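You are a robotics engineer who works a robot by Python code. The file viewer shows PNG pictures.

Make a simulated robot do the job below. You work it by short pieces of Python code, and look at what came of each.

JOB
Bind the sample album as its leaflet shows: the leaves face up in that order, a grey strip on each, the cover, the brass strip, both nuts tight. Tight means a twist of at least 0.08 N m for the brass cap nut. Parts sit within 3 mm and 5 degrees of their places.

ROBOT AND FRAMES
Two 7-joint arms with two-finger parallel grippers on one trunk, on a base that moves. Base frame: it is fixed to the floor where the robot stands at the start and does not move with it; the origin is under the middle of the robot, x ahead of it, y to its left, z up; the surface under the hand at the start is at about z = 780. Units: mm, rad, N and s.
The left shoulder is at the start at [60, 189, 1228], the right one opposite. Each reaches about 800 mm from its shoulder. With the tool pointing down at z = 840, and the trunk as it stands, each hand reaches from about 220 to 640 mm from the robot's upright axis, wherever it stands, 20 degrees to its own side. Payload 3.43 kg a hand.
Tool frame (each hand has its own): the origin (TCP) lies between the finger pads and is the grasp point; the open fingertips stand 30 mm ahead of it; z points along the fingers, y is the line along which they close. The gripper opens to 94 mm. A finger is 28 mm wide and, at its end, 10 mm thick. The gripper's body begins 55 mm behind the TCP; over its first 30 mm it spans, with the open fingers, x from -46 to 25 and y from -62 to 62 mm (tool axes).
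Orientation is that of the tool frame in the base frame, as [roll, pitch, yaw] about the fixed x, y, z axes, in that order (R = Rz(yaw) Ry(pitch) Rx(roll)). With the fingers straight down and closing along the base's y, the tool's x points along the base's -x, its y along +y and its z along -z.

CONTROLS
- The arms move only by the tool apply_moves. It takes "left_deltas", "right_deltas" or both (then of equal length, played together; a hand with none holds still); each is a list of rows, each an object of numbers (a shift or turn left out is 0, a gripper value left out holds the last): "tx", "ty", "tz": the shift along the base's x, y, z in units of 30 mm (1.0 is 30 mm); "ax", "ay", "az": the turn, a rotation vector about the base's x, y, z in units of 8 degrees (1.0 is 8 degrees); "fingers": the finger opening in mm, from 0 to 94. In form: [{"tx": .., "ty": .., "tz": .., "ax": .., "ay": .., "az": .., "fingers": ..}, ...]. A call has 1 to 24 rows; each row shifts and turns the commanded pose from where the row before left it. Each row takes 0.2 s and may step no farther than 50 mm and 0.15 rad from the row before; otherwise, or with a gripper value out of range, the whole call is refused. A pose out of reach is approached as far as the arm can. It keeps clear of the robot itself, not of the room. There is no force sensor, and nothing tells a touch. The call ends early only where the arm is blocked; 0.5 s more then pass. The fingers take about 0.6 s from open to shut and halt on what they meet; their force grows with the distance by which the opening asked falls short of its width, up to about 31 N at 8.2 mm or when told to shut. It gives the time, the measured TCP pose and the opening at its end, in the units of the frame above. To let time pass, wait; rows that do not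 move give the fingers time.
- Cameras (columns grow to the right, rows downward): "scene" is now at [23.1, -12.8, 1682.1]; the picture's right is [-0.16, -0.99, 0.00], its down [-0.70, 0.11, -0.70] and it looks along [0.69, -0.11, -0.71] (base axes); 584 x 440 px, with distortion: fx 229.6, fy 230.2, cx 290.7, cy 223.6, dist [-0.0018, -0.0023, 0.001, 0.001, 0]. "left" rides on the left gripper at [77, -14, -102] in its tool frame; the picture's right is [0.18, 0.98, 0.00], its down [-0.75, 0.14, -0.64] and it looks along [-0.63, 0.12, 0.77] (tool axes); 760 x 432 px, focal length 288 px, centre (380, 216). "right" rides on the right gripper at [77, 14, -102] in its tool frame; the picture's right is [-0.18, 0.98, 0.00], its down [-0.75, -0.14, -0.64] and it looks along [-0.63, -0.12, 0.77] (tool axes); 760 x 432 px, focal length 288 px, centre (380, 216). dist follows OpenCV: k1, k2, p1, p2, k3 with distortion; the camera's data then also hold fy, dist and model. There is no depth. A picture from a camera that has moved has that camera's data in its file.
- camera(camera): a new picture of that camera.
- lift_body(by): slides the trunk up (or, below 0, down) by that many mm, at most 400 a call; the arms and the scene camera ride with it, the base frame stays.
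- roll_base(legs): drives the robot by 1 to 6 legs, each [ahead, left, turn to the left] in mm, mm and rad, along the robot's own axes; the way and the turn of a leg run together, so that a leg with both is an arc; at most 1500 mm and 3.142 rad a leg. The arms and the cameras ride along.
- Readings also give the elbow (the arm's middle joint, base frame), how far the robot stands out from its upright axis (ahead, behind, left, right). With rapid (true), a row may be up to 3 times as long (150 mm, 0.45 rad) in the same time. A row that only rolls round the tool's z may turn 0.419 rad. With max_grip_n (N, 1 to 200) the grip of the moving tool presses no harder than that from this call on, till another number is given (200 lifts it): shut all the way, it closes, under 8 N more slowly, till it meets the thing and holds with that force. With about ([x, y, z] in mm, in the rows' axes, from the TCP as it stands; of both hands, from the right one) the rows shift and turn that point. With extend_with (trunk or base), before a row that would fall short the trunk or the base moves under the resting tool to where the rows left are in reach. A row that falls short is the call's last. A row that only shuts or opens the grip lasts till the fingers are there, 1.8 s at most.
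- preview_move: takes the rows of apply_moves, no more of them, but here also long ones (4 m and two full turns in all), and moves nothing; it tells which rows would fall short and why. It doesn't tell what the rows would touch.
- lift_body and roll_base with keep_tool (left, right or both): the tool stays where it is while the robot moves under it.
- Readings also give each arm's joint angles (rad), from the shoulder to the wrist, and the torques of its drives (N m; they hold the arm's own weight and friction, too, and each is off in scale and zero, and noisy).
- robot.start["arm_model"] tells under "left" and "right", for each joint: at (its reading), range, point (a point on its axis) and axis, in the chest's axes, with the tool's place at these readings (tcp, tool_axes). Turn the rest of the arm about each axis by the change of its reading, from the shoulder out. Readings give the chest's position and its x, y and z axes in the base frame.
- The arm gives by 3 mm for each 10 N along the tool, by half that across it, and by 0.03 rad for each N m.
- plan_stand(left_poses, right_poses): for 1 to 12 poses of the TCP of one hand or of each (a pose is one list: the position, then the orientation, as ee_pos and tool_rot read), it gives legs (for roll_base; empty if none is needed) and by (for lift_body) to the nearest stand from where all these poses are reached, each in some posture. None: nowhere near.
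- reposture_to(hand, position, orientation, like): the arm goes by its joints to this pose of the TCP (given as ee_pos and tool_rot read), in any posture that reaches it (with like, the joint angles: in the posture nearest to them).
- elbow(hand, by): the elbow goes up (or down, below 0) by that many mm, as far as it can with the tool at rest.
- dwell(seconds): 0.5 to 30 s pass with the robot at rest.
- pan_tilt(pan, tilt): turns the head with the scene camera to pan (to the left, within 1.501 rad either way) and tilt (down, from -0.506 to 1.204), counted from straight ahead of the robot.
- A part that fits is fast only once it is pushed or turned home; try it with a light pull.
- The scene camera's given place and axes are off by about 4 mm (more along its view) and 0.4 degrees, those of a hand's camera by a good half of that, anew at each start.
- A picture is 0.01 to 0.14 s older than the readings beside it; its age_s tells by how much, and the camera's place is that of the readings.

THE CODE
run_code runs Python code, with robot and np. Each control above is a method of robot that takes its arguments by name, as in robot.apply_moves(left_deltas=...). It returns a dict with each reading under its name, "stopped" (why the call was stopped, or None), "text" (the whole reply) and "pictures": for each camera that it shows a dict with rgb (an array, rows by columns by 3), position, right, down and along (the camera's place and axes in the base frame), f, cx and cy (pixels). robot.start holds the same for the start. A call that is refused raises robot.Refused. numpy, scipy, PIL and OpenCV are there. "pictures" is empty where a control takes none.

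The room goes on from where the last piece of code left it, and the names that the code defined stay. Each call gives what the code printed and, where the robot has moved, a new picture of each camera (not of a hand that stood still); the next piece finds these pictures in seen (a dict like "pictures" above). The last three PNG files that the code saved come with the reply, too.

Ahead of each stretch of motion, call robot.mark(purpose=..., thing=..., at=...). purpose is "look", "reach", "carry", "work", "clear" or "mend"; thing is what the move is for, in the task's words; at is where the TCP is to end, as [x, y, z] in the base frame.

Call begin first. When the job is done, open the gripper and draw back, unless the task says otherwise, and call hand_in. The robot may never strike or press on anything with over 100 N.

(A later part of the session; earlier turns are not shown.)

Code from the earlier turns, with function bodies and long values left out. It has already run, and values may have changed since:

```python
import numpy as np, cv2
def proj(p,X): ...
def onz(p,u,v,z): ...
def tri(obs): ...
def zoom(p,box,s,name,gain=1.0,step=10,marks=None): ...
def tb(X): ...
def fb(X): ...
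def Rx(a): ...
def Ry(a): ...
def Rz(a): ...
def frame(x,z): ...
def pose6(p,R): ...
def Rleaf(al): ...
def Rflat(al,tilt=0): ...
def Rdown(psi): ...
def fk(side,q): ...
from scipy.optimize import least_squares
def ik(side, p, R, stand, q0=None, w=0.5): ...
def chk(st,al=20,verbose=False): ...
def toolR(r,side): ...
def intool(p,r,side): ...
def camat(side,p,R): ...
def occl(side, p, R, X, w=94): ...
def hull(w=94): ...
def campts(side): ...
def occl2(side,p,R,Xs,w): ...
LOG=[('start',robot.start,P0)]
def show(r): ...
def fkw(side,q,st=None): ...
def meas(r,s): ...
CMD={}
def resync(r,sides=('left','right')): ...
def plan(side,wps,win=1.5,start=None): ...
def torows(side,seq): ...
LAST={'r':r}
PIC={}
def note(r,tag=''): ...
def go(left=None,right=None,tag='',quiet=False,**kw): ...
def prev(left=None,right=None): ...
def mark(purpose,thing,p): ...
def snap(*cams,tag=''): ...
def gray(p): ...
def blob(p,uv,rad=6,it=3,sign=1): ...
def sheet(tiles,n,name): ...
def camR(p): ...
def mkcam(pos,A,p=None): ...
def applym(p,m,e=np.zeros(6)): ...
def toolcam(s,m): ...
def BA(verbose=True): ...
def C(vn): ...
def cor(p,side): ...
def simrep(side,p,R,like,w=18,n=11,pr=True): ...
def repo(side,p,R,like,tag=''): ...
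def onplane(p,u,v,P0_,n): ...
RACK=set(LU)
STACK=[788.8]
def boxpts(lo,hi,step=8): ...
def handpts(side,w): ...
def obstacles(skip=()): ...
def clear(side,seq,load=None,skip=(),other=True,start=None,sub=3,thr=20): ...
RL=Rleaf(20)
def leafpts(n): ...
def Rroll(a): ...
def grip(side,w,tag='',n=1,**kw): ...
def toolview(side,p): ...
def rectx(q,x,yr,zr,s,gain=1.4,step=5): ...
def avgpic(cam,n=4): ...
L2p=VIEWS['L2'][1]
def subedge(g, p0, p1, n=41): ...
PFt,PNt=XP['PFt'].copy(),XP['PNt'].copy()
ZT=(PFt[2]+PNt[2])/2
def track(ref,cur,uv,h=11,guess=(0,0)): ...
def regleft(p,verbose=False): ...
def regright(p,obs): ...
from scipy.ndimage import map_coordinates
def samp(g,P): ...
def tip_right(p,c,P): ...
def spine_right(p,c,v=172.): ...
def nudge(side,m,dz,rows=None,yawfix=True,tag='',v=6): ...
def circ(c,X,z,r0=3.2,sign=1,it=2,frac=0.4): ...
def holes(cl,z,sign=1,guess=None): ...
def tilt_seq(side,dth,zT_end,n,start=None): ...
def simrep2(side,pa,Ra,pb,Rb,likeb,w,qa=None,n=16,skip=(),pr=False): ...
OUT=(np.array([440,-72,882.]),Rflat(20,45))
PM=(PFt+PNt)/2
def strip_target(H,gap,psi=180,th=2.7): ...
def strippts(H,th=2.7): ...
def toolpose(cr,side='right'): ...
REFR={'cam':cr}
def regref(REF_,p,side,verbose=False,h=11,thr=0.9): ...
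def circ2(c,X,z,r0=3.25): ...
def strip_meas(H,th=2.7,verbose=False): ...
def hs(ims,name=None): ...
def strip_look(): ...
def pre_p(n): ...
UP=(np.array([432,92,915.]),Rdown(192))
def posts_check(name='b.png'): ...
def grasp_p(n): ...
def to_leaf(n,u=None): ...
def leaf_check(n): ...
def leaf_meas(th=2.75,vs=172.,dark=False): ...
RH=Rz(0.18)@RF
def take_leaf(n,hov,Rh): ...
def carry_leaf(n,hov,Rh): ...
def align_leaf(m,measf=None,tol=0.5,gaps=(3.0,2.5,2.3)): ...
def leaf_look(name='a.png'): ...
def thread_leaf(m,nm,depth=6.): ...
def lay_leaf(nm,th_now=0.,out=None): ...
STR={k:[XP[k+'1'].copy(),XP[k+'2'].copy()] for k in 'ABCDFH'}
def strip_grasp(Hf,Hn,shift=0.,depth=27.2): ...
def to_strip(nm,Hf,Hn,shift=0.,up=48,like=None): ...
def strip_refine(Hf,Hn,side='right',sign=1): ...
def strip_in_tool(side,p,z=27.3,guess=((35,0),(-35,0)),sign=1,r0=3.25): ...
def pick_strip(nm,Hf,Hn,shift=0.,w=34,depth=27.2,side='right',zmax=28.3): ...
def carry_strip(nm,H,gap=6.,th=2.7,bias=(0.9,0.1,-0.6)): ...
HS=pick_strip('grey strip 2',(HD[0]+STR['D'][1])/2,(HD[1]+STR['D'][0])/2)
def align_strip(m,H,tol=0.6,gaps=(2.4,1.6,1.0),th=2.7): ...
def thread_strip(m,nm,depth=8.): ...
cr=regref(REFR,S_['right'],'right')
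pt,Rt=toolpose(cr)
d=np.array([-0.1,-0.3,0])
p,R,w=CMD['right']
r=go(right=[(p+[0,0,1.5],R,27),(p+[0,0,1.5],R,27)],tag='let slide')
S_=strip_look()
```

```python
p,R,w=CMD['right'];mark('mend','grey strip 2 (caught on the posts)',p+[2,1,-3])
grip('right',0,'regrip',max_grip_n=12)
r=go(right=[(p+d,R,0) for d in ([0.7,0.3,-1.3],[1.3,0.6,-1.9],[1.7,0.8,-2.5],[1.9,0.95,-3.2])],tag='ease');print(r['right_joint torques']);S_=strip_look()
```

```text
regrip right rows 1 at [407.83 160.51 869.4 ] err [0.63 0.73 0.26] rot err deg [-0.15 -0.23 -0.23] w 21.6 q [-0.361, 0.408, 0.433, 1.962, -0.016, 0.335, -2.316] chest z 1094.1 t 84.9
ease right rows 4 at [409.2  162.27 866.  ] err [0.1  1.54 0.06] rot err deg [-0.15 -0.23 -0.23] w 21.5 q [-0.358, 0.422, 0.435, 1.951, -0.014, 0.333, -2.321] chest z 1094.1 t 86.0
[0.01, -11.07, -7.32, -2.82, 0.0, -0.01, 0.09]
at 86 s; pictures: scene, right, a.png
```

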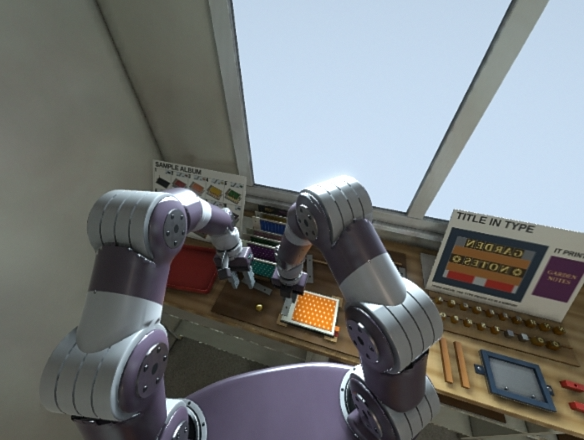

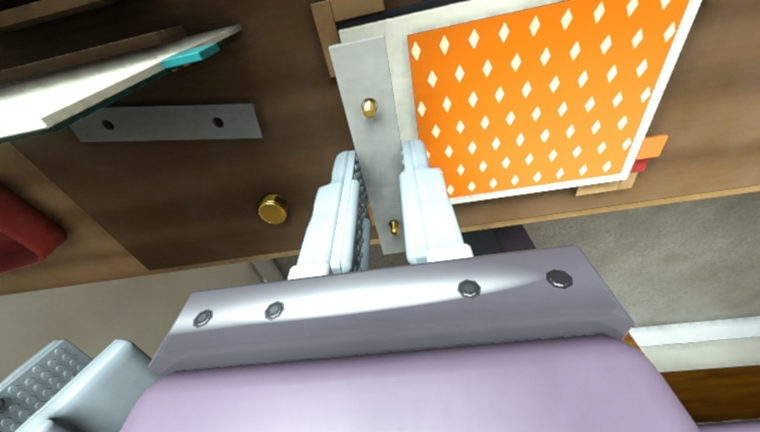

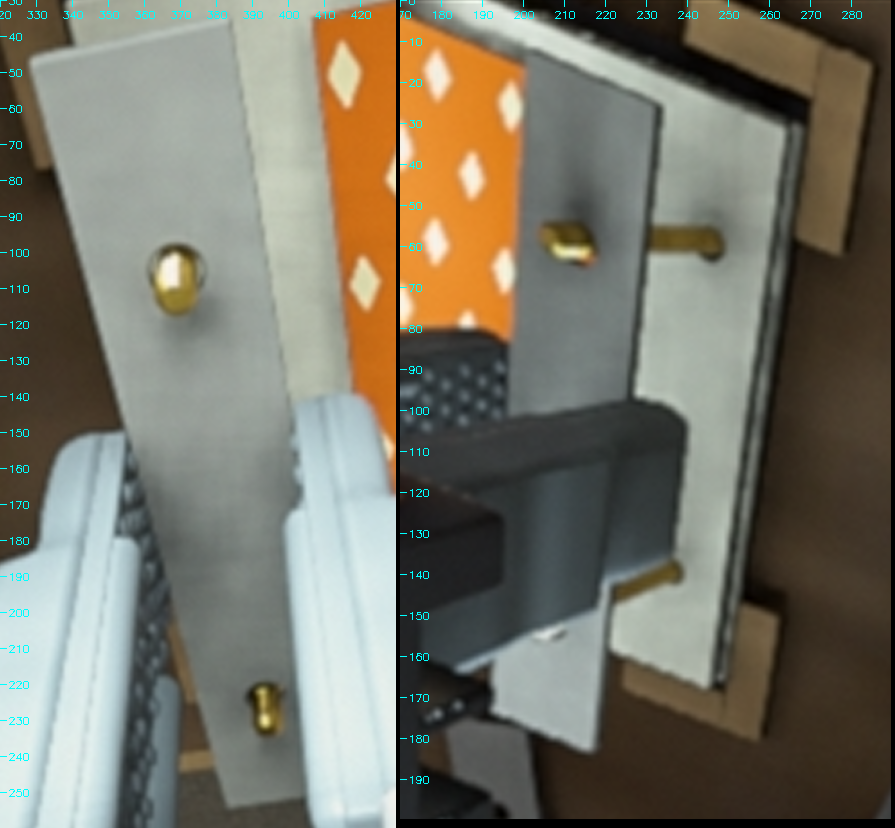

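```python
def seat_strip(nm,up=None):
    p,R,w=CMD['right'];pd=np.array([p[0],p[1],STACK[0]+32]);up=up or UP
    mark('carry',nm+' (down the posts)',pd)
    if p[2]-pd[2]>1:
        r=go(right=plan('right',[(pd+[0,0,min(8,(p[2]-pd[2])/2)],R,0,10),(pd,R,0,5)],win=1.2),tag='seat');print(r['right_joint torques'])
        assert abs(meas(r,'right')[0][2]-pd[2])<2.6
    else: pd=p
    mark('clear',nm,up[0])
    s=[(pd,R,30)]+plan('right',[(np.r_[pd[:2],890],R,30,24),(up[0],up[1],16,30)],start=(pd,R,30))
    go(right=s,tag='up',max_grip_n=200)
    S_=snap('left','right',tag=nm+' placed');zoom(S_['left'],(120,0,320,220),3,'c.png',gain=1.1)
seat_strip('grey strip 2')
for u in (693,620):
    p=pre_p('yellow');p[0]=u
    simrep2('right',*CMD['right'][:2],p,RL,[0.3,1.0,0.5,0.9,-1.7,-1.2,-2.4],16)
```

```text
seat right rows 6 at [408.11 161.09 833.7 ] err [-0.99  0.35  0.6 ] rot err deg [-0.15 -0.23 -0.23] w 21.5 q [-0.358, 0.504, 0.475, 1.911, -0.019, 0.251, -2.316] chest z 1094.1 t 87.4
[0.01, -12.03, -7.89, -2.07, -0.03, -0.01, 0.07]
up right rows 8 at [433.32  92.9  914.5 ] err [ 1.32  0.9  -0.5 ] rot err deg [ 0.06  0.42 -0.08] w 15.9 q [-0.134, 0.244, 0.403, 2.073, 0.01, 0.422, -2.78] chest z 1094.1 t 90.0
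q0 [-0.14  0.25  0.41  2.07 -0.    0.42 -2.77] 0.0 q1 [ 0.42  1.05  0.44  0.86 -1.81 -1.31 -2.31] 0.0 len 393.0 box [432.   92.  911.4] [737.12 176.88 950.62]
clear 15 {('hand', 'wall'): (34.6, 9), ('hand', 'yellow'): (24.7, 6), ('hand', 'cover'): (13.5, 11), ('hand', 'blue'): (35.2, 4)}
q0 [-0.14  0.25  0.41  2.07 -0.    0.42 -2.77] 0.0 q1 [ 0.41  0.76  0.66  1.17 -1.73 -1.26 -2.56] 0.0 len 313.0 box [432.    92.   907.65] [671.23 158.25 926.83]
clear 15 {('hand', 'yellow'): (25.5, 9), ('hand', 'pink'): (38.8, 13), ('hand', 'cover'): (37.2, 10), ('hand', 'blue'): (20.0, 10)}
at 90 s; pictures: scene, right, c.png
```

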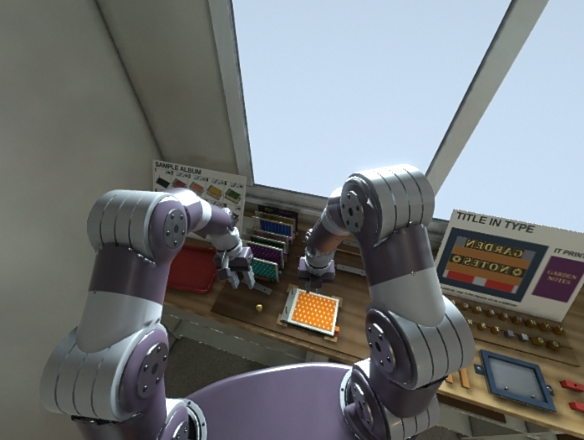

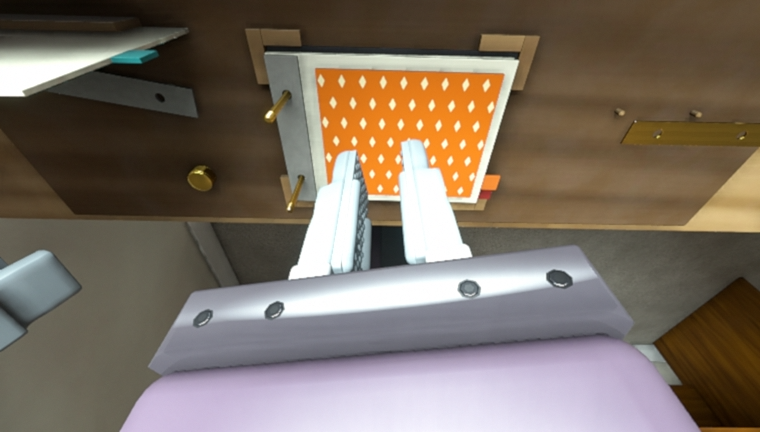

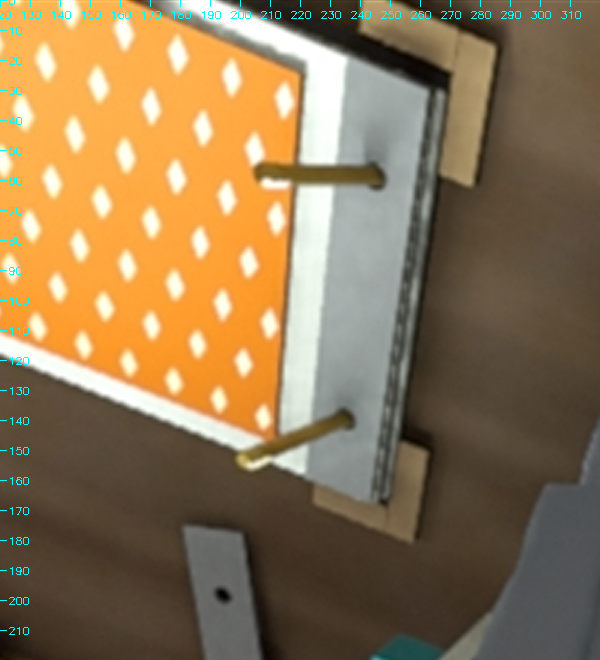

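```python
def pre_p(n,back=135): return grasp_p(n)-RL[:,2]*back
to_leaf('yellow',u=635);leaf_check('yellow');print(LAST['r']['right_gripper_width'])
```

```text
q0 [-0.14  0.25  0.41  2.07 -0.    0.42 -2.77] 0.0 q1 [ 0.44  0.84  0.52  1.2  -1.77 -1.28 -2.54] 0.0 len 325.0 box [432.    92.   909.12] [684.08 151.22 934.03]
clear 15 {('hand', 'yellow'): (29.4, 9), ('hand', 'cover'): (39.3, 9), ('hand', 'blue'): (32.1, 10)}
pre yellow right at [634.53 117.96 922.5 ] err [-0.47 -0.18  0.33] rot err [ 0.24 -0.05 -0.12] q [0.445, 0.923, 0.3, 1.388, -1.747, -1.272, -2.587] chest 1092.8 t 93.0
15.9
at 93 s; pictures: scene, right, a.png
```

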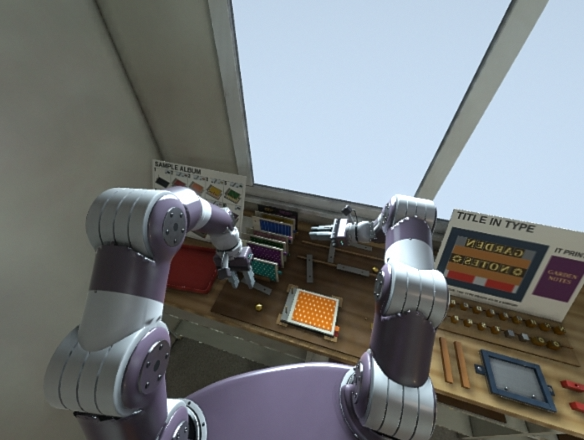

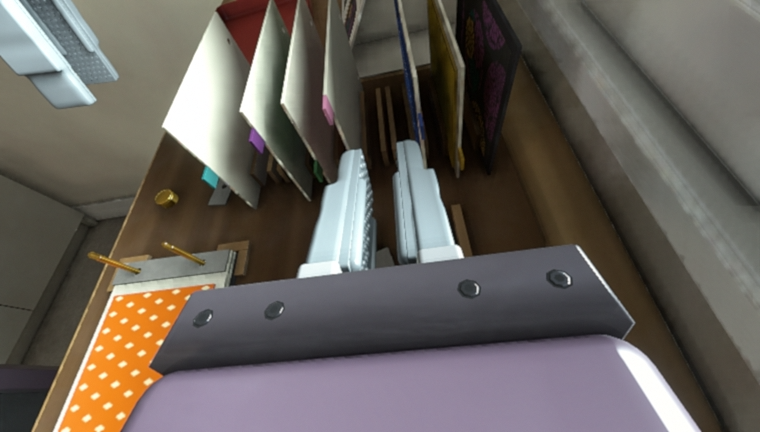

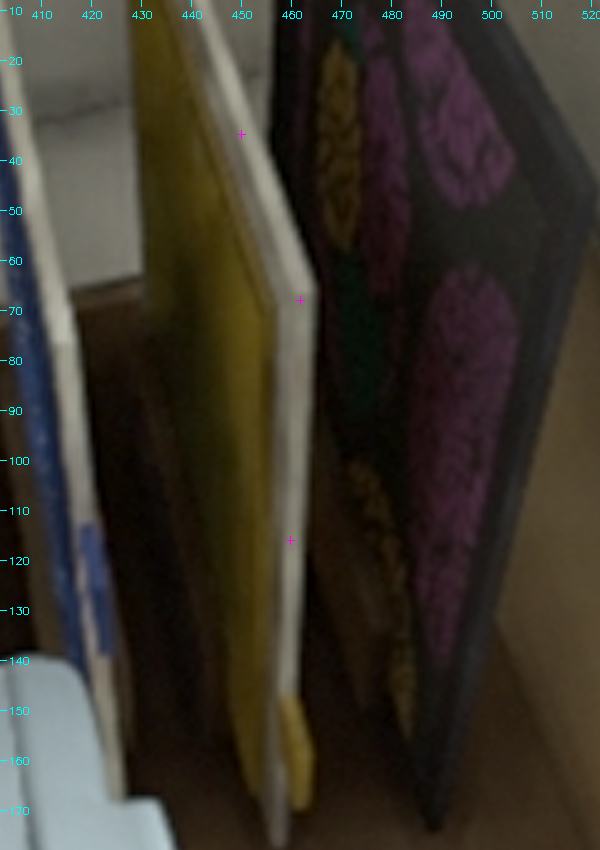

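```python
def take_leaf(n,hov,Rh,wlim=(6,10.5)):
    g=grasp_p(n);nm=n+(' leaf' if n!='cover' else '')
    wp=[(g-RL[:,2]*62,RL,16,26),(g,RL,16,15)]
    if abs(CMD['right'][0][0]-g[0])>2: wp=[(g-RL[:,2]*100,RL,16,26),(g-RL[:,2]*62,RL,16,20),(g,RL,16,15)]
    s1=plan('right',wp)
    o1=clear('right',s1,skip=(n,),thr=8)
    sv=CMD['right'];CMD['right']=[g,RL,0];s2=plan('right',carry_leaf(n,hov,Rh));o=clear('right',s2,leafpts(n),skip=(n,),thr=10);CMD['right']=sv
    t=prev(right=s1+s2)
    assert 'every row' in t and min([v[0] for k,v in list(o.items())+list(o1.items()) if k[1] not in ('comb','board','bench')]+[99])>1.5
    mark('reach',nm,g);go(right=s1,tag='at '+n)
    r=grip('right',0,'close');pr=snap('right')['right'];zoom(pr,(280,0,500,290),2.5,'b.png',gain=1.4)
    assert wlim[0]<r['right_gripper_width']<wlim[1]
    mark('carry',nm,hov);go(right=s2,tag='hover');RACK.discard(n)
take_leaf('yellow',np.array([435.6,24.2,855.5]),RH)
m=leaf_meas();m=align_leaf(m,gaps=(2.6,))
```

```text
clear 11 {('hand', 'cover'): (2.8, 10), ('hand', 'blue'): (4.8, 10)}
clear 22 {('hand', 'stack'): (8.5, 21), ('load', 'board'): (1.5, 0), ('load', 'bench'): (7.0, 0), ('load', 'postF'): (8.7, 21), ('load', 'postN'): (8.7, 21), ('load', 'rails'): (6.6, 2), ('load', 'comb'): (0.0, 0)}
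33 rows: every row is in reach
at yellow right rows 11 at [693.27 246.14 876.  ] err [0.27 1.14 0.  ] rot err deg [0.07 0.09 0.03] w 15.9 q [0.201, 1.319, 0.134, 0.911, -1.653, -1.157, -2.306] chest z 1092.8 t 95.7
close right rows 1 at [693.42 246.76 876.  ] err [0.42 1.76 0.  ] rot err deg [ 0.13  0.11 -0.08] w 9.0 q [0.201, 1.321, 0.134, 0.909, -1.655, -1.157, -2.304] chest z 1092.8 t 96.2
hover right rows 22 at [433.6   24.01 856.1 ] err [-2.   -0.19  0.6 ] rot err deg [-0.03  0.05  0.11] w 8.9 q [0.723, 1.11, 0.464, 1.555, -2.201, -1.576, -1.562] chest z 1092.8 t 100.9
gap [5.65 5.62] off near [-1.1  -2.36] far [-0.9  -1.67] yaw 0.56 | by spacing gap 6.07 [(3.23, 0.05), (3.08, 0.07)]
align right rows 3 at [434.66  25.73 852.4 ] err [-0.62 -0.2  -0.08] rot err deg [-0.14  0.01  0.15] w 8.9 q [0.717, 1.119, 0.468, 1.552, -2.189, -1.571, -1.567] chest z 1092.8 t 101.9
gap [1.67 1.75] off near [0.46 0.59] far [0.53 0.71] yaw 0.1 | by spacing gap 1.78 [(3.13, 0.06), (3.04, 0.13)]
at 102 s; pictures: scene, right, b.png, a.png
```

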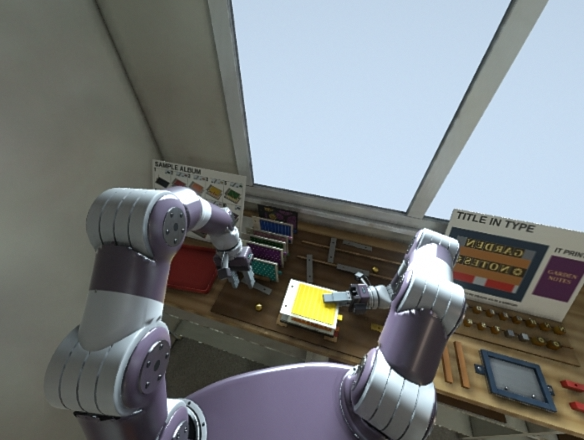

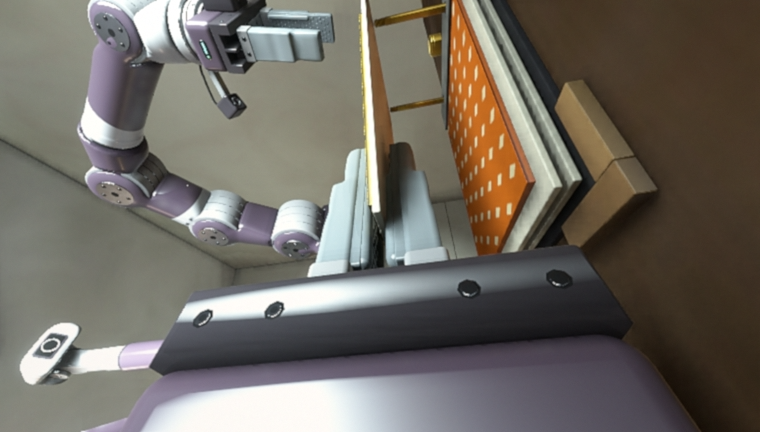

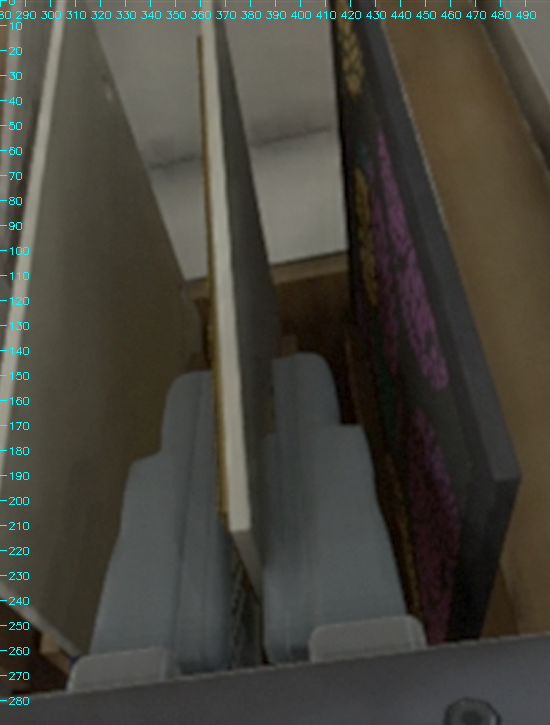

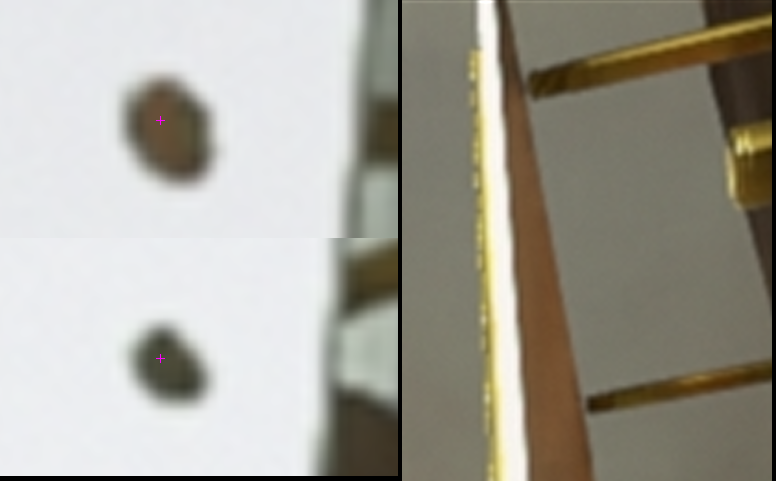

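```python
def spine_px(p):
    g=gray(p);out=[]
    for y in (45,55,65,75,85):
        x=375.8+(y-40)*0.1875;s=np.arange(-7,4.01,0.1);pr=np.mean([samp(g,np.c_[x+s+0.1875*k,np.full_like(s,y+k)]) for k in (-2,-1,0,1,2)],0)
        dd=np.gradient(pr);w=np.clip(dd-0.6*dd.max(),0,None);out.append((w*s).sum()/w.sum())
    return np.array(out)
def thread_leaf(m,nm,depth=5.3,extra=1.7,k=0.8):
    before=spine_px(PIC['right'])
    p,R,w=CMD['right'];d=-k*np.r_[m['off'].mean(0)[:2],0];tot=m['gap'].mean()+depth
    s=[(p+d-[0,0,tot*f],R,w) for f in (0.15,0.4,0.7,1)]
    s+=tilt_seq('right',extra,s[-1][0][2],2,start=s[-1])
    mark('work',nm+' (thread onto the posts)',s[-1][0])
    r=go(right=s,tag='thread');print(r['right_joint torques']);S_=leaf_look()
    fl=spine_px(S_['right'])-before;print('flex px',fl);return fl
fl=thread_leaf(m,'yellow leaf')
```

```text
thread right rows 6 at [434.29  27.22 845.5 ] err [-0.6   1.67  0.03] rot err deg [0.14 0.24 0.04] w 8.9 q [0.719, 1.124, 0.471, 1.545, -2.19, -1.546, -1.559] chest z 1092.8 t 103.5
[-0.35, -12.7, -6.62, -0.38, -0.07, -1.3, 0.04]
flex px [-0.    0.01  0.    0.02 -0.03]
at 103 s; pictures: scene, right, a.png
```

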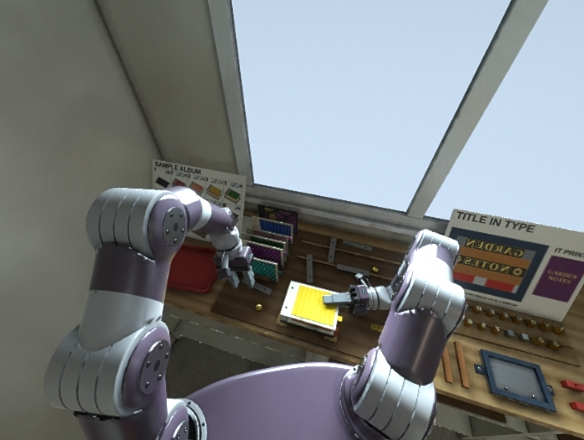

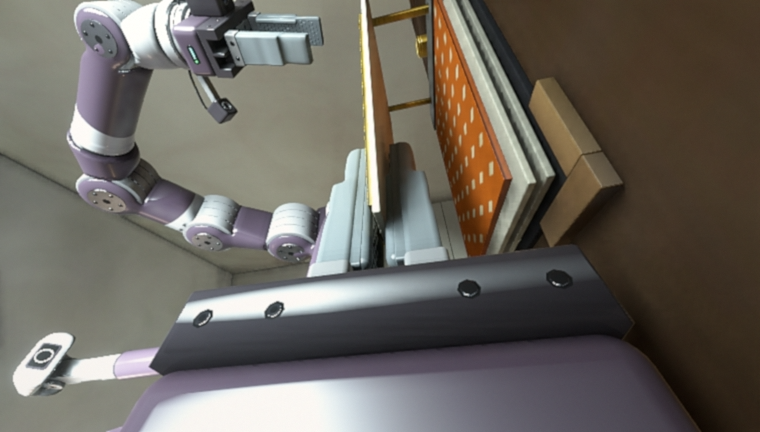

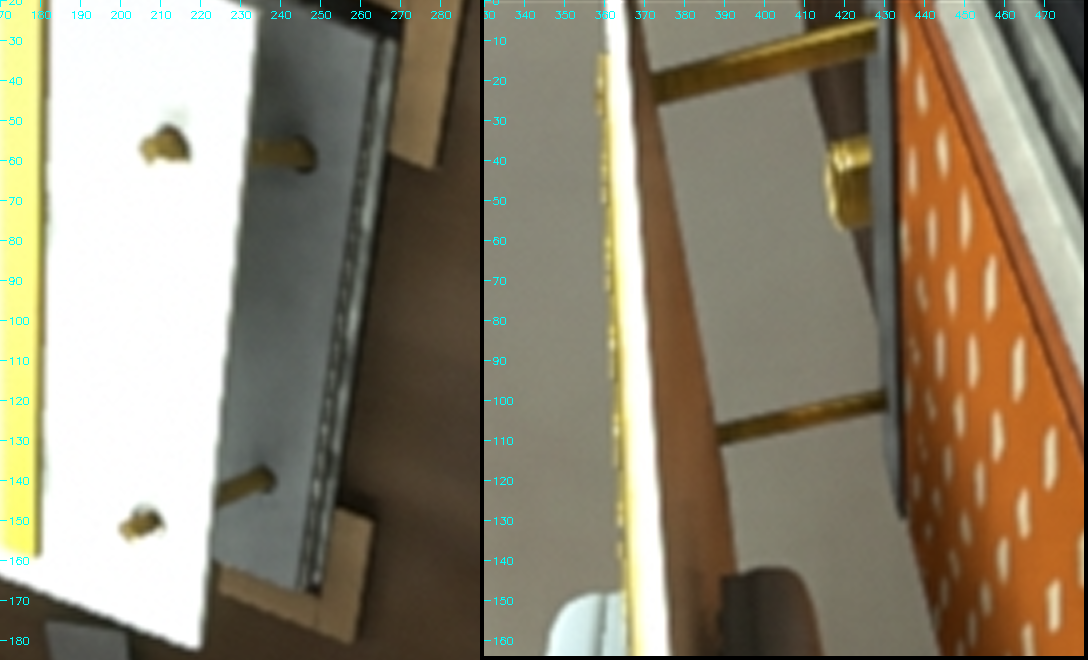

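```python
def lay_leaf(nm,th_now=1.7,out=None,wl=13,dstack=5.5):
    top=STACK[0];zT=max(842,top+29.5,);th=min(10,np.degrees(np.arcsin((zT-3-top-4)/136)));wo=min(50,2*(zT-17-top-3))
    p,R,_=CMD['right'];zT=max(zT,min(p[2],zT+2))
    s=[(p,R,wl)]+tilt_seq('right',max(0,th-th_now),zT,5 if top<815 else 3,start=(p,R,wl));p,R,_=s[-1]
    s+=[(p,R,(wl+wo)/2),(p,R,wo)] if wo>30 else [(p,R,wo)]
    mark('carry',nm+' (down the posts)',p);r=go(right=s,tag='lower');print(r['right_joint torques'],th,wo)
    S_=snap('left','right');im=zoom(S_['left'],(120,0,320,220),3,None,gain=1.1)
    O=out or OUT
    s=plan('right',[(p+[0,-78,0],R,wo,20),(O[0],O[1],34,40)])
    clear('right',s,thr=10);mark('clear',nm,O[0]);go(right=s,tag='out');STACK[0]+=dstack
    S_=snap('left','right',tag=nm+' placed');hs([im,zoom(S_['left'],(0,0,320,220),3,None,gain=1.1)],'a.png')
lay_leaf('yellow leaf')
to_strip('grey strip 3',STR['C'][1],STR['C'][0]);HD=strip_refine(STR['C'][1],STR['C'][0])
```

```text
lower right rows 8 at [433.29  28.62 844.5 ] err [-1.6   0.75  0.5 ] rot err deg [ 0.08  0.37 -0.04] w 41.8 q [0.709, 1.031, 0.482, 1.616, -2.182, -1.415, -1.499] chest z 1092.8 t 105.6
[0.46, -12.91, -6.58, -0.57, 0.01, -1.21, 0.0] 10 41.799999999999955
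clear 10 {('hand', 'stack'): (6.7, 0)}
out right rows 10 at [440.48 -72.64 882.2 ] err [ 0.48 -0.64  0.2 ] rot err deg [-0.12  0.25 -0.09] w 34.7 q [0.827, 0.679, 0.332, 1.869, -2.543, -1.051, -1.042] chest z 1093.7 t 108.1
q0 [ 0.83  0.69  0.33  1.86 -2.54 -1.05 -1.04] 0.0 q1 [ 0.34  0.66  0.29  1.59 -0.    0.59 -1.46] 0.0 len 364.0 box [ 440.   -111.06  862.51] [675.33 -31.77 882.  ]
clear 15 {('hand', 'board'): (35.7, 3), ('hand', 'bench'): (41.2, 3), ('hand', 'rails'): (20.0, 4), ('hand', 'leafletR'): (41.5, 0), ('hand', 'nutR'): (21.0, 5)}
pre grey strip 3 right at [601.34 -31.26 871.7 ] err [-1.3   0.51 -0.79] rot err [-0.01 -0.03  0.14] q [0.342, 0.689, 0.208, 1.663, -0.002, 0.578, -1.457] chest 1090.6 t 111.1
hole [601.67 -66.78 797.29] [-0.7  -0.01  0.  ] 3.25 0.04 48
hole [602.07   2.73 797.3 ] [-0.83 -0.5   0.  ] 3.27 0.06 48
spacing 69.50748118501882
at 111 s; pictures: scene, right, a.png, b.png
```

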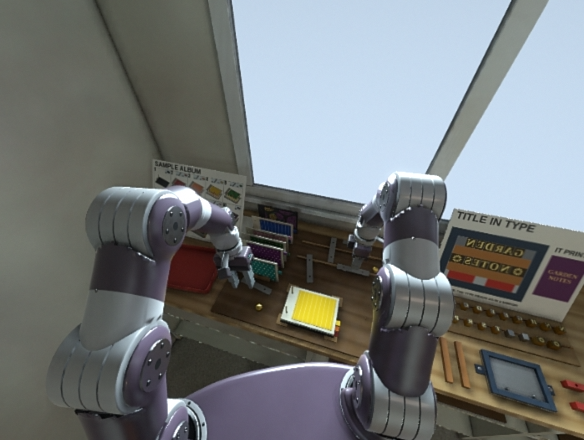

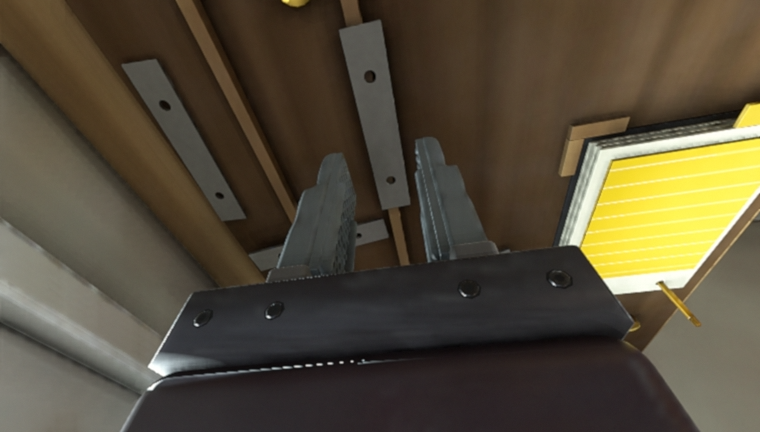

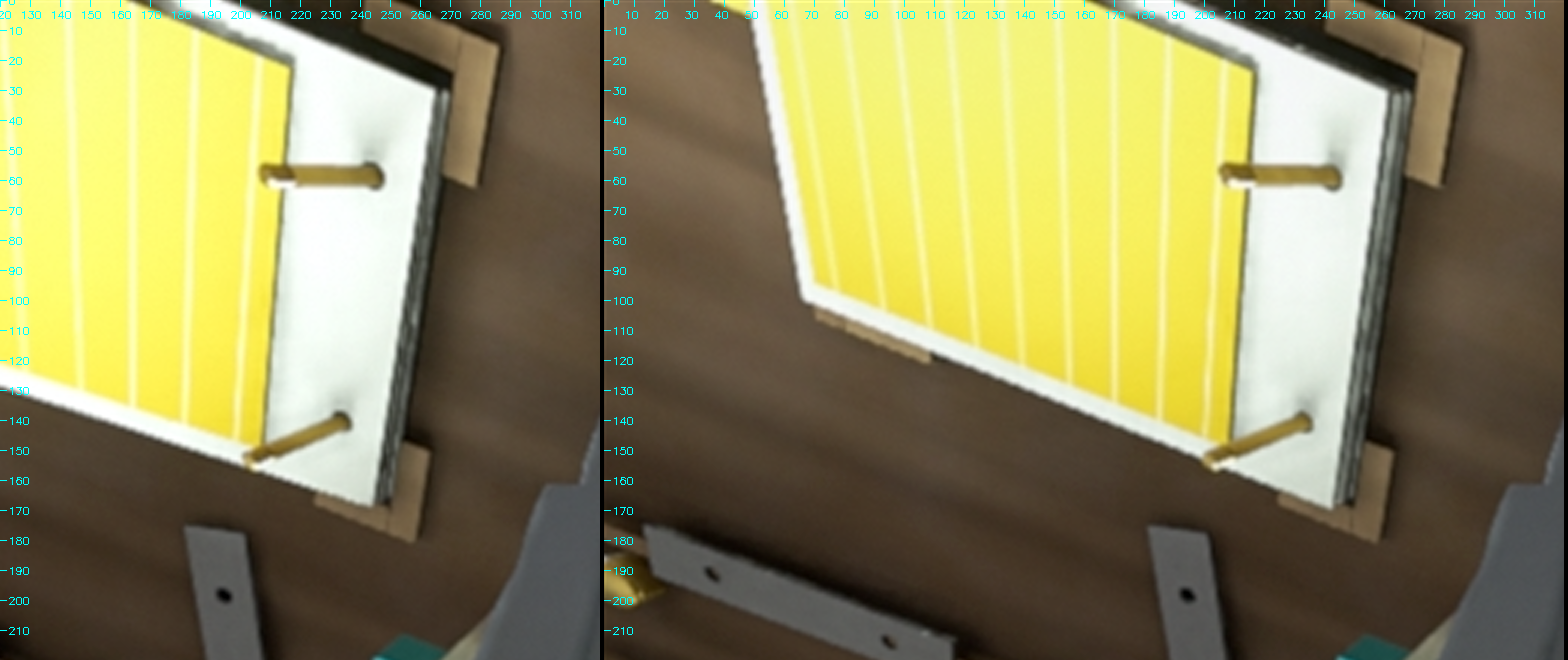

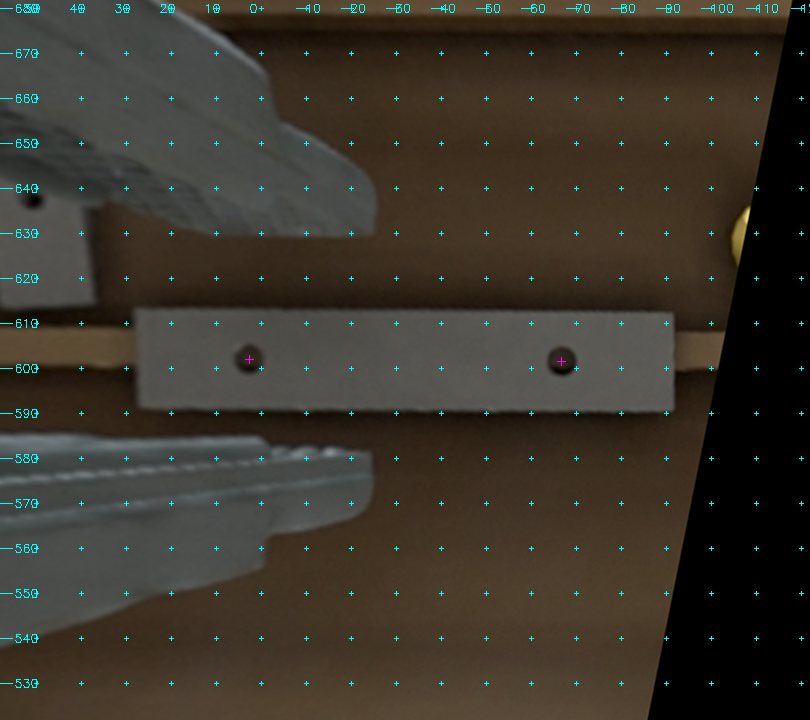

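```python
def tips_sheet(pls,name='a.png'):
    rows=[]
    for pl in pls:
        cl=regleft(pl);ims=[]
        for P in (PNt,PFt):
            m=proj(cl,fb(P));th=np.linspace(0,2*np.pi,9)[:-1];mk=[proj(cl,fb(P+[2.4*np.cos(t),2.4*np.sin(t),-0.5])) for t in th]
            im=zoom(pl,(m[0]-9,m[1]-9,m[0]+15,m[1]+9),13,None,step=0)[:232,:310].copy()
            for q in mk: cv2.circle(im,(int(round((q[0]-m[0]+9)*13)),int(round((q[1]-m[1]+9)*13))),1,(255,0,255),-1)
            ims.append(im)
        rows.append(np.vstack(ims))
    hs(rows,name)
pls=[L2p]+[l[2]['left'] for l in LOG if 'placed' in l[0] and 'left' in l[2]][-3:]
tips_sheet(pls)
c=cor(PIC['right'],'right')
for X in STR['G']:
    b=blob(c,proj(c,fb(X)),9);Y,rad,e,n=circ2(c,tb(onz(c,b[0],b[1],789.6)),789.6);print('G',Y,rad,e)
```

```text
G [734.97  -4.69 789.6 ] 3.2418408250037922 0.08963797957658448
G [730.57 -73.88 789.6 ] 3.191239747282045 0.0380892269694213
at 111 s; pictures: a.png
```

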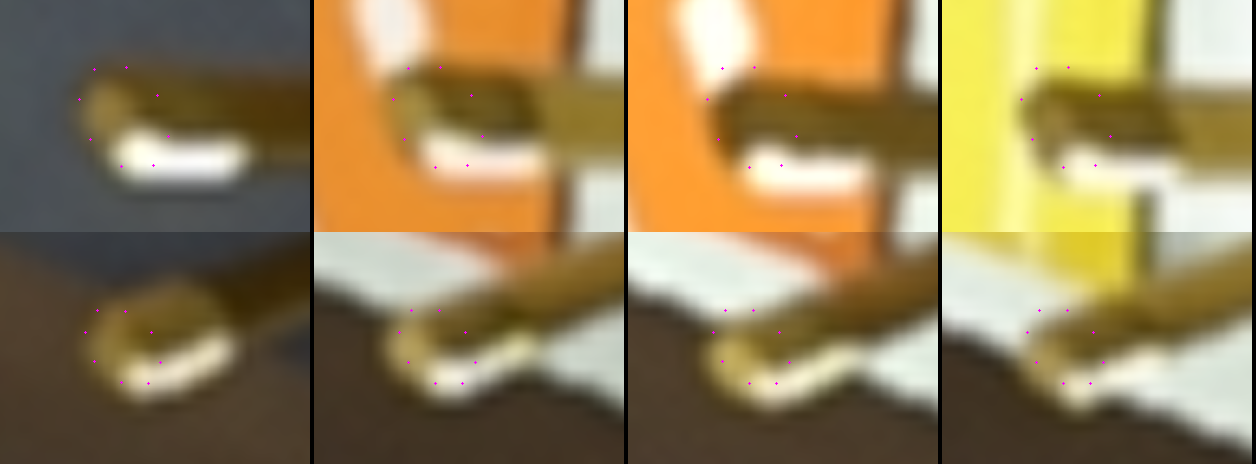

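```python
PN0,PF0=PNt.copy(),PFt.copy()
def set_posts(du,dv):
    global PNt,PFt,PM
    PNt=PN0+[du,dv,0];PFt=PF0+[du,dv,0];PM=(PNt+PFt)/2
set_posts(0.75,-0.2)
STR['G']=[np.array([734.5,-4.4,789.6]),np.array([730.8,-74.2,789.6])]
HS=pick_strip('grey strip 3',(HD[0]+STR['C'][1])/2,(HD[1]+STR['C'][0])/2,depth=26.6)
carry_strip('grey strip 3',HS,bias=(-0.5,-0.5,-0.6))
m=strip_meas(HS)
```

```text
down right rows 6 at [602.59 -31.55 823.2 ] err [ 0.33  0.34 -0.69] rot err deg [-0.01 -0.03 -0.02] w 34.7 q [0.344, 0.808, 0.253, 1.607, 0.0, 0.469, -1.463] chest z 1096.5 t 112.8
[0.19, -14.38, -9.55, -3.29, 0.07, 0.1, 0.0]
[ 33.68  -0.9   24.95 -36.32  -0.61  24.95] [(3.38, 0.03, 48), (3.33, 0.08, 48)]
close right rows 1 at [602.36 -31.55 823.7 ] err [ 0.11  0.35 -0.19] rot err deg [ 0.11  0.26 -0.14] w 21.5 q [0.346, 0.808, 0.251, 1.606, 0.003, 0.476, -1.466] chest z 1096.5 t 113.8
[ 33.1   -0.1   24.22 -36.89   0.2   24.22] [(3.38, 0.03, 48), (3.3, 0.05, 48)]
clear 18 {('hand', 'board'): (9.8, 0), ('hand', 'rails'): (0.0, 0), ('load', 'board'): (12.9, 0), ('load', 'postF'): (5.0, 17), ('load', 'postN'): (5.0, 17), ('load', 'rails'): (0.0, 0), ('load', 'nutR'): (10.2, 1)}
18 rows: every row is in reach
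strip hover right rows 18 at [411.89 159.9  879.  ] err [ 1.82 -0.28  1.11] rot err deg [-0.15 -0.06  0.25] w 20.9 q [-0.349, 0.436, 0.365, 1.991, -0.009, 0.347, -2.334] chest z 1098.0 t 118.4
right says [0.62 0.44 7.76 0.66 0.55 8.18] left [1.39 0.91 9.26] 3.62 0.12 48 -> off [1.56 0.44 1.56 0.55] gap 5.9 yaw 0.09
at 118 s; pictures: scene, right, b.png, a.png
```

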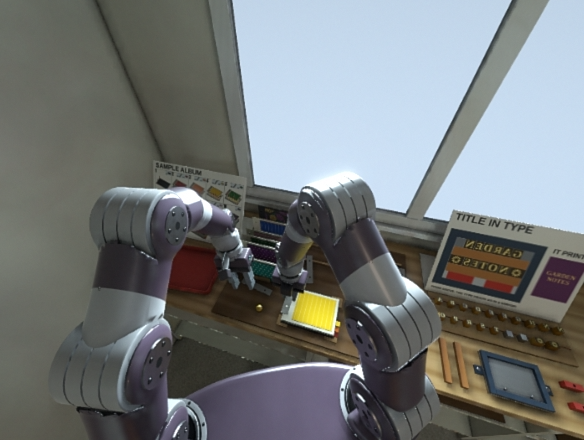

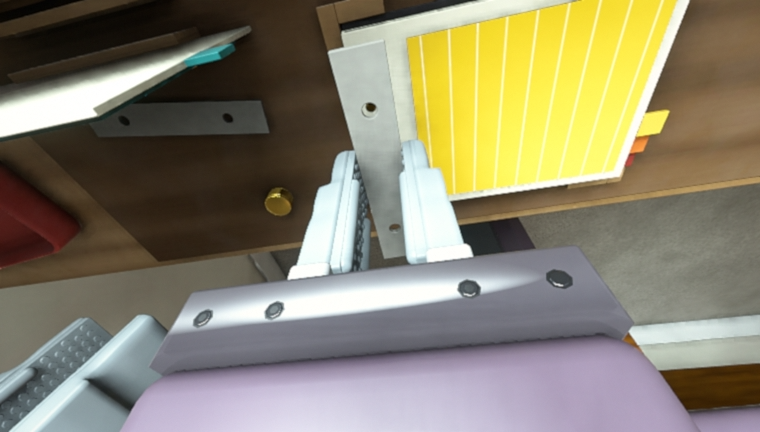

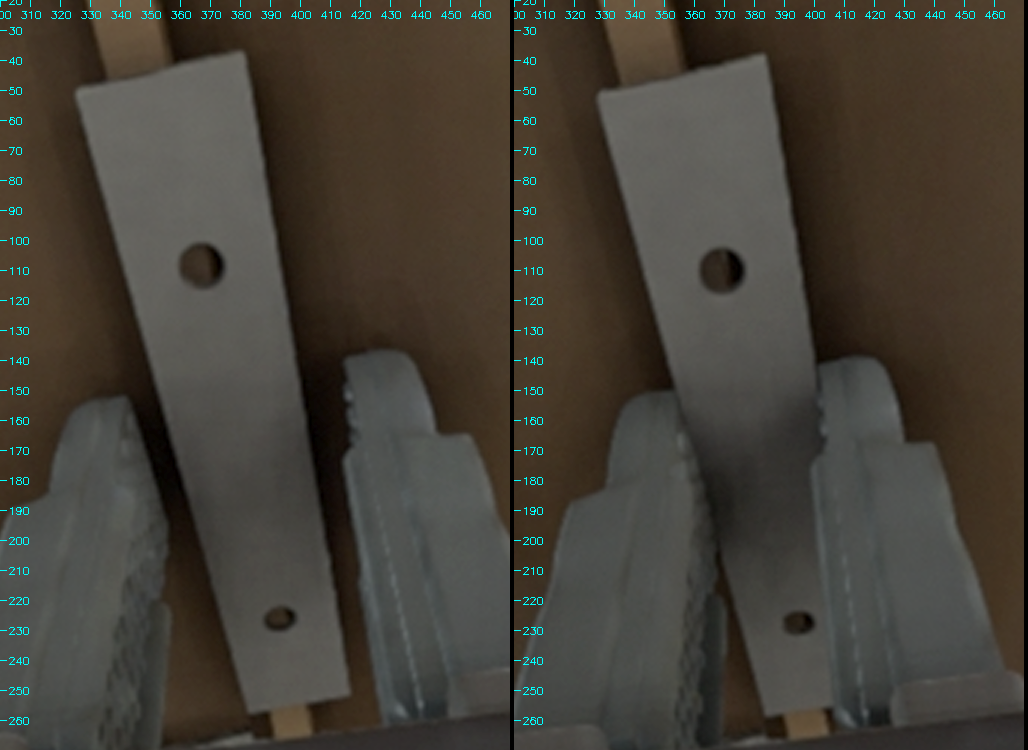

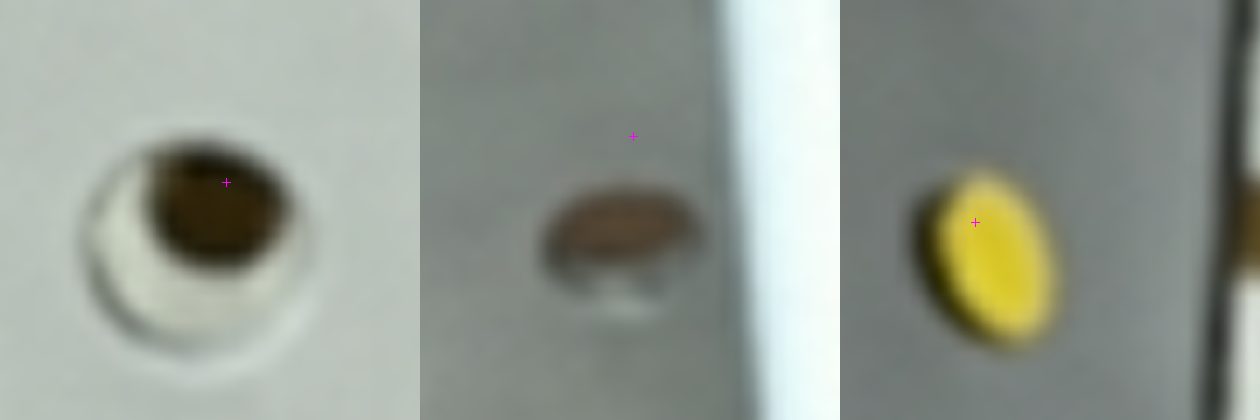

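```python
def tip_through(cr,guess,z):
    g=gray(cr);X=np.array([guess[0],guess[1],z]);th=np.radians(np.arange(95,266,7.));D=np.c_[np.cos(th),np.sin(th),0*th];rs=np.arange(0.3,4.2,0.04)
    # start from the darkest spot near the guess
    uv=proj(cr,fb(X));sm=cv2.GaussianBlur(g,(0,0),2);x,y=np.round(uv).astype(int);W=sm[y-4:y+5,x-4:x+5];k=np.unravel_index(W.argmin(),W.shape)
    X=tb(onz(cr,x-4+k[1],y-4+k[0],z))
    for it in range(3):
        uv=proj(cr,fb(X+D[:,None,:]*rs[None,:,None]));I=map_coordinates(g,[uv[...,1],uv[...,0]],order=1)
        lo=np.median(I[:,:15]);hi=np.percentile(I[:,-25:],80);thr=(lo+hi)/2
        E=np.array([X[:2]+D[i,:2]*rs[np.argmax(I[i]>thr)] for i in range(len(th)) if (I[i]>thr).any() and I[i,0]<thr])
        s=least_squares(lambda x:np.r_[np.linalg.norm(E-x[:2],axis=1)-x[2],(x[2]-2.3)*1.5],[X[0],X[1],2.3],loss='cauchy',f_scale=0.1);X[:2]=s.x[:2]
    return X,s.x[2],np.median(np.abs(s.fun)),len(E)
def strip_meas(H,th=2.7,verbose=False):
    S_=snap('left','right');cr=regref(REFR,S_['right'],'right',verbose);cl=regleft(S_['left'])
    pt,Rt=toolpose(cr);Hw=H@Rt.T+pt;zr=Hw[1,2]+1.1
    T,rt,et,nt=tip_through(cr,PFt,ZT-1.1-0.5);dT=(T-PFt)[:2]
    X,rad,e_,n=circ2(cl,Hw[1]+[0.5,0,0],zr);o=tb(cl['position'])
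    offr=(Hw[::-1]-[PNt,PFt])[:,:2]-dT
    X2=o+(X-o)*(PNt[1]+offr[0,1]-o[1])/(X-o)[1];gap=(X2[2]+zr)/2-th-ZT;X3=o+(X-o)*(gap+th+ZT-o[2])/(X-o)[2]
    off=offr.copy();off[:,0]=(offr[:,0].mean()+X3[0]-PNt[0])/2;off[:,1]+=0.3*(X3[1]-PNt[1]-offr[0,1]);yaw=np.degrees((off[1,1]-off[0,1])/70)
    print('tip',dT,round(rt,2),round(et,2),nt,'right off',offr.ravel(),'left off',(X3-PNt)[:2],round(rad,2),'z',round(zr,1),round(X2[2],1),'-> off',off.ravel(),'gap',round(gap,2),'yaw',round(yaw,2))
    pr=S_['right'];m3=proj(cl,fb([PNt[0],PNt[1],X3[2]]))
    hs([zoom(pr,(355,92,385,122),12,None,step=0,marks=[proj(cr,fb(T)),proj(cr,fb(Hw[0]))]),zoom(pr,(380,210,410,240),12,None,step=0,marks=[proj(cr,fb(Hw[1]))]),zoom(S_['left'],(188,42,218,72),12,None,step=0,marks=[m3,proj(cl,fb(X3))])],'a.png')
    return dict(gap=np.array([gap]),off=off,yaw=yaw,H=Hw)
m=strip_meas(HS)
nudge('right',m,2.0-m['gap'].min(),yawfix=False,tag='align',v=2.5);m=strip_meas(HS)
```

```text
tip [-1.07  0.6 ] 2.34 0.01 25 right off [ 1.71 -0.17  1.75 -0.06] left off [1.61 0.26] 3.67 z 854.5 853.2 -> off [ 1.67 -0.04  1.67  0.07] gap 5.59 yaw 0.09
align right rows 3 at [409.68 161.28 875.4 ] err [1.28 1.12 1.1 ] rot err deg [-0.15 -0.17  0.25] w 20.9 q [-0.353, 0.442, 0.372, 1.993, -0.01, 0.333, -2.328] chest z 1098.0 t 119.4
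tip [-1.21  0.54] 2.29 0.04 25 right off [ 0.75 -0.64  0.8  -0.54] left off [ 0.22 -0.02] 3.48 z 851.2 849.4 -> off [ 0.5  -0.45  0.5  -0.36] gap 2.06 yaw 0.08
at 119 s; pictures: scene, right, a.png
```

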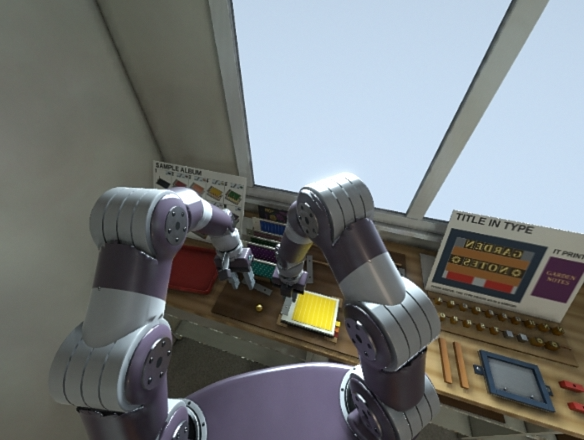

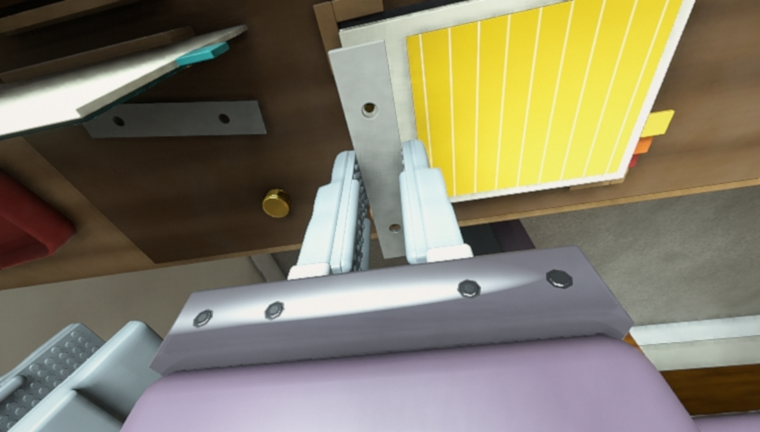

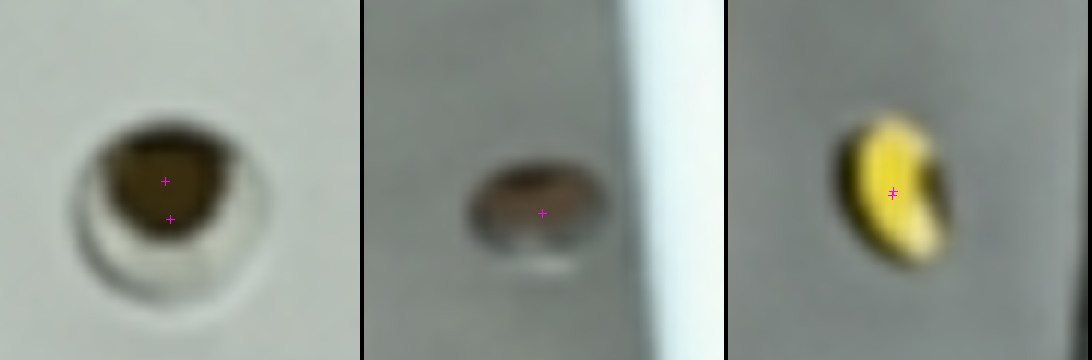

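```python
def thread_strip(m,nm,depth=8.5,k=0.8):
    r0=LAST['r'];p,R,w=CMD['right'];d=-k*np.r_[m['off'].mean(0)[:2],0];tot=m['gap'].mean()+depth
    z0=toolpose(regref(REFR,PIC['right'],'right'))[0][2]
    mark('work',nm+' (thread onto the posts)',p+d-[0,0,tot])
    r=go(right=[(p+d*min(1,f*4)-[0,0,tot*f],R,w) for f in (0.12,0.3,0.55,0.8,1)],tag='thread');S_=strip_look()
    z1=toolpose(regref(REFR,S_['right'],'right'))[0][2];dq=np.array(r['right_joint torques'])-r0['right_joint torques']
    print('torque change',dq,'sank',round(z0-z1,2),'of',round(tot,2));return dq[1]+dq[2]<2.3 and (z0-z1)>tot-1.6
ok=thread_strip(m,'grey strip 3');print(ok)
if ok: seat_strip('grey strip 3');tips_sheet([L2p,PIC['left']],'b.png')
```

```text
thread right rows 5 at [408.13 162.2  863.5 ] err [ 0.13  1.72 -0.25] rot err deg [-0.15 -0.17  0.25] w 20.9 q [-0.36, 0.468, 0.387, 1.983, -0.012, 0.302, -2.32] chest z 1098.0 t 120.7
torque change [ 0.11  0.8   0.3   0.48  0.09  0.17 -0.03] sank 10.6 of 10.56
True
seat right rows 5 at [408.09 160.42 840.3 ] err [ 0.1  -0.07  1.7 ] rot err deg [-0.15 -0.17  0.25] w 20.9 q [-0.358, 0.524, 0.419, 1.958, -0.016, 0.239, -2.318] chest z 1098.0 t 122.0
[0.22, -11.28, -7.39, -1.51, 0.06, 0.11, -0.03]
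up right rows 8 at [433.07  91.56 914.  ] err [ 1.07 -0.44 -1.  ] rot err deg [ 0.04  0.24 -0.08] w 16.1 q [-0.131, 0.286, 0.356, 2.103, 0.007, 0.396, -2.78] chest z 1098.0 t 124.5
at 125 s; pictures: scene, right, a.png, c.png, b.png
```

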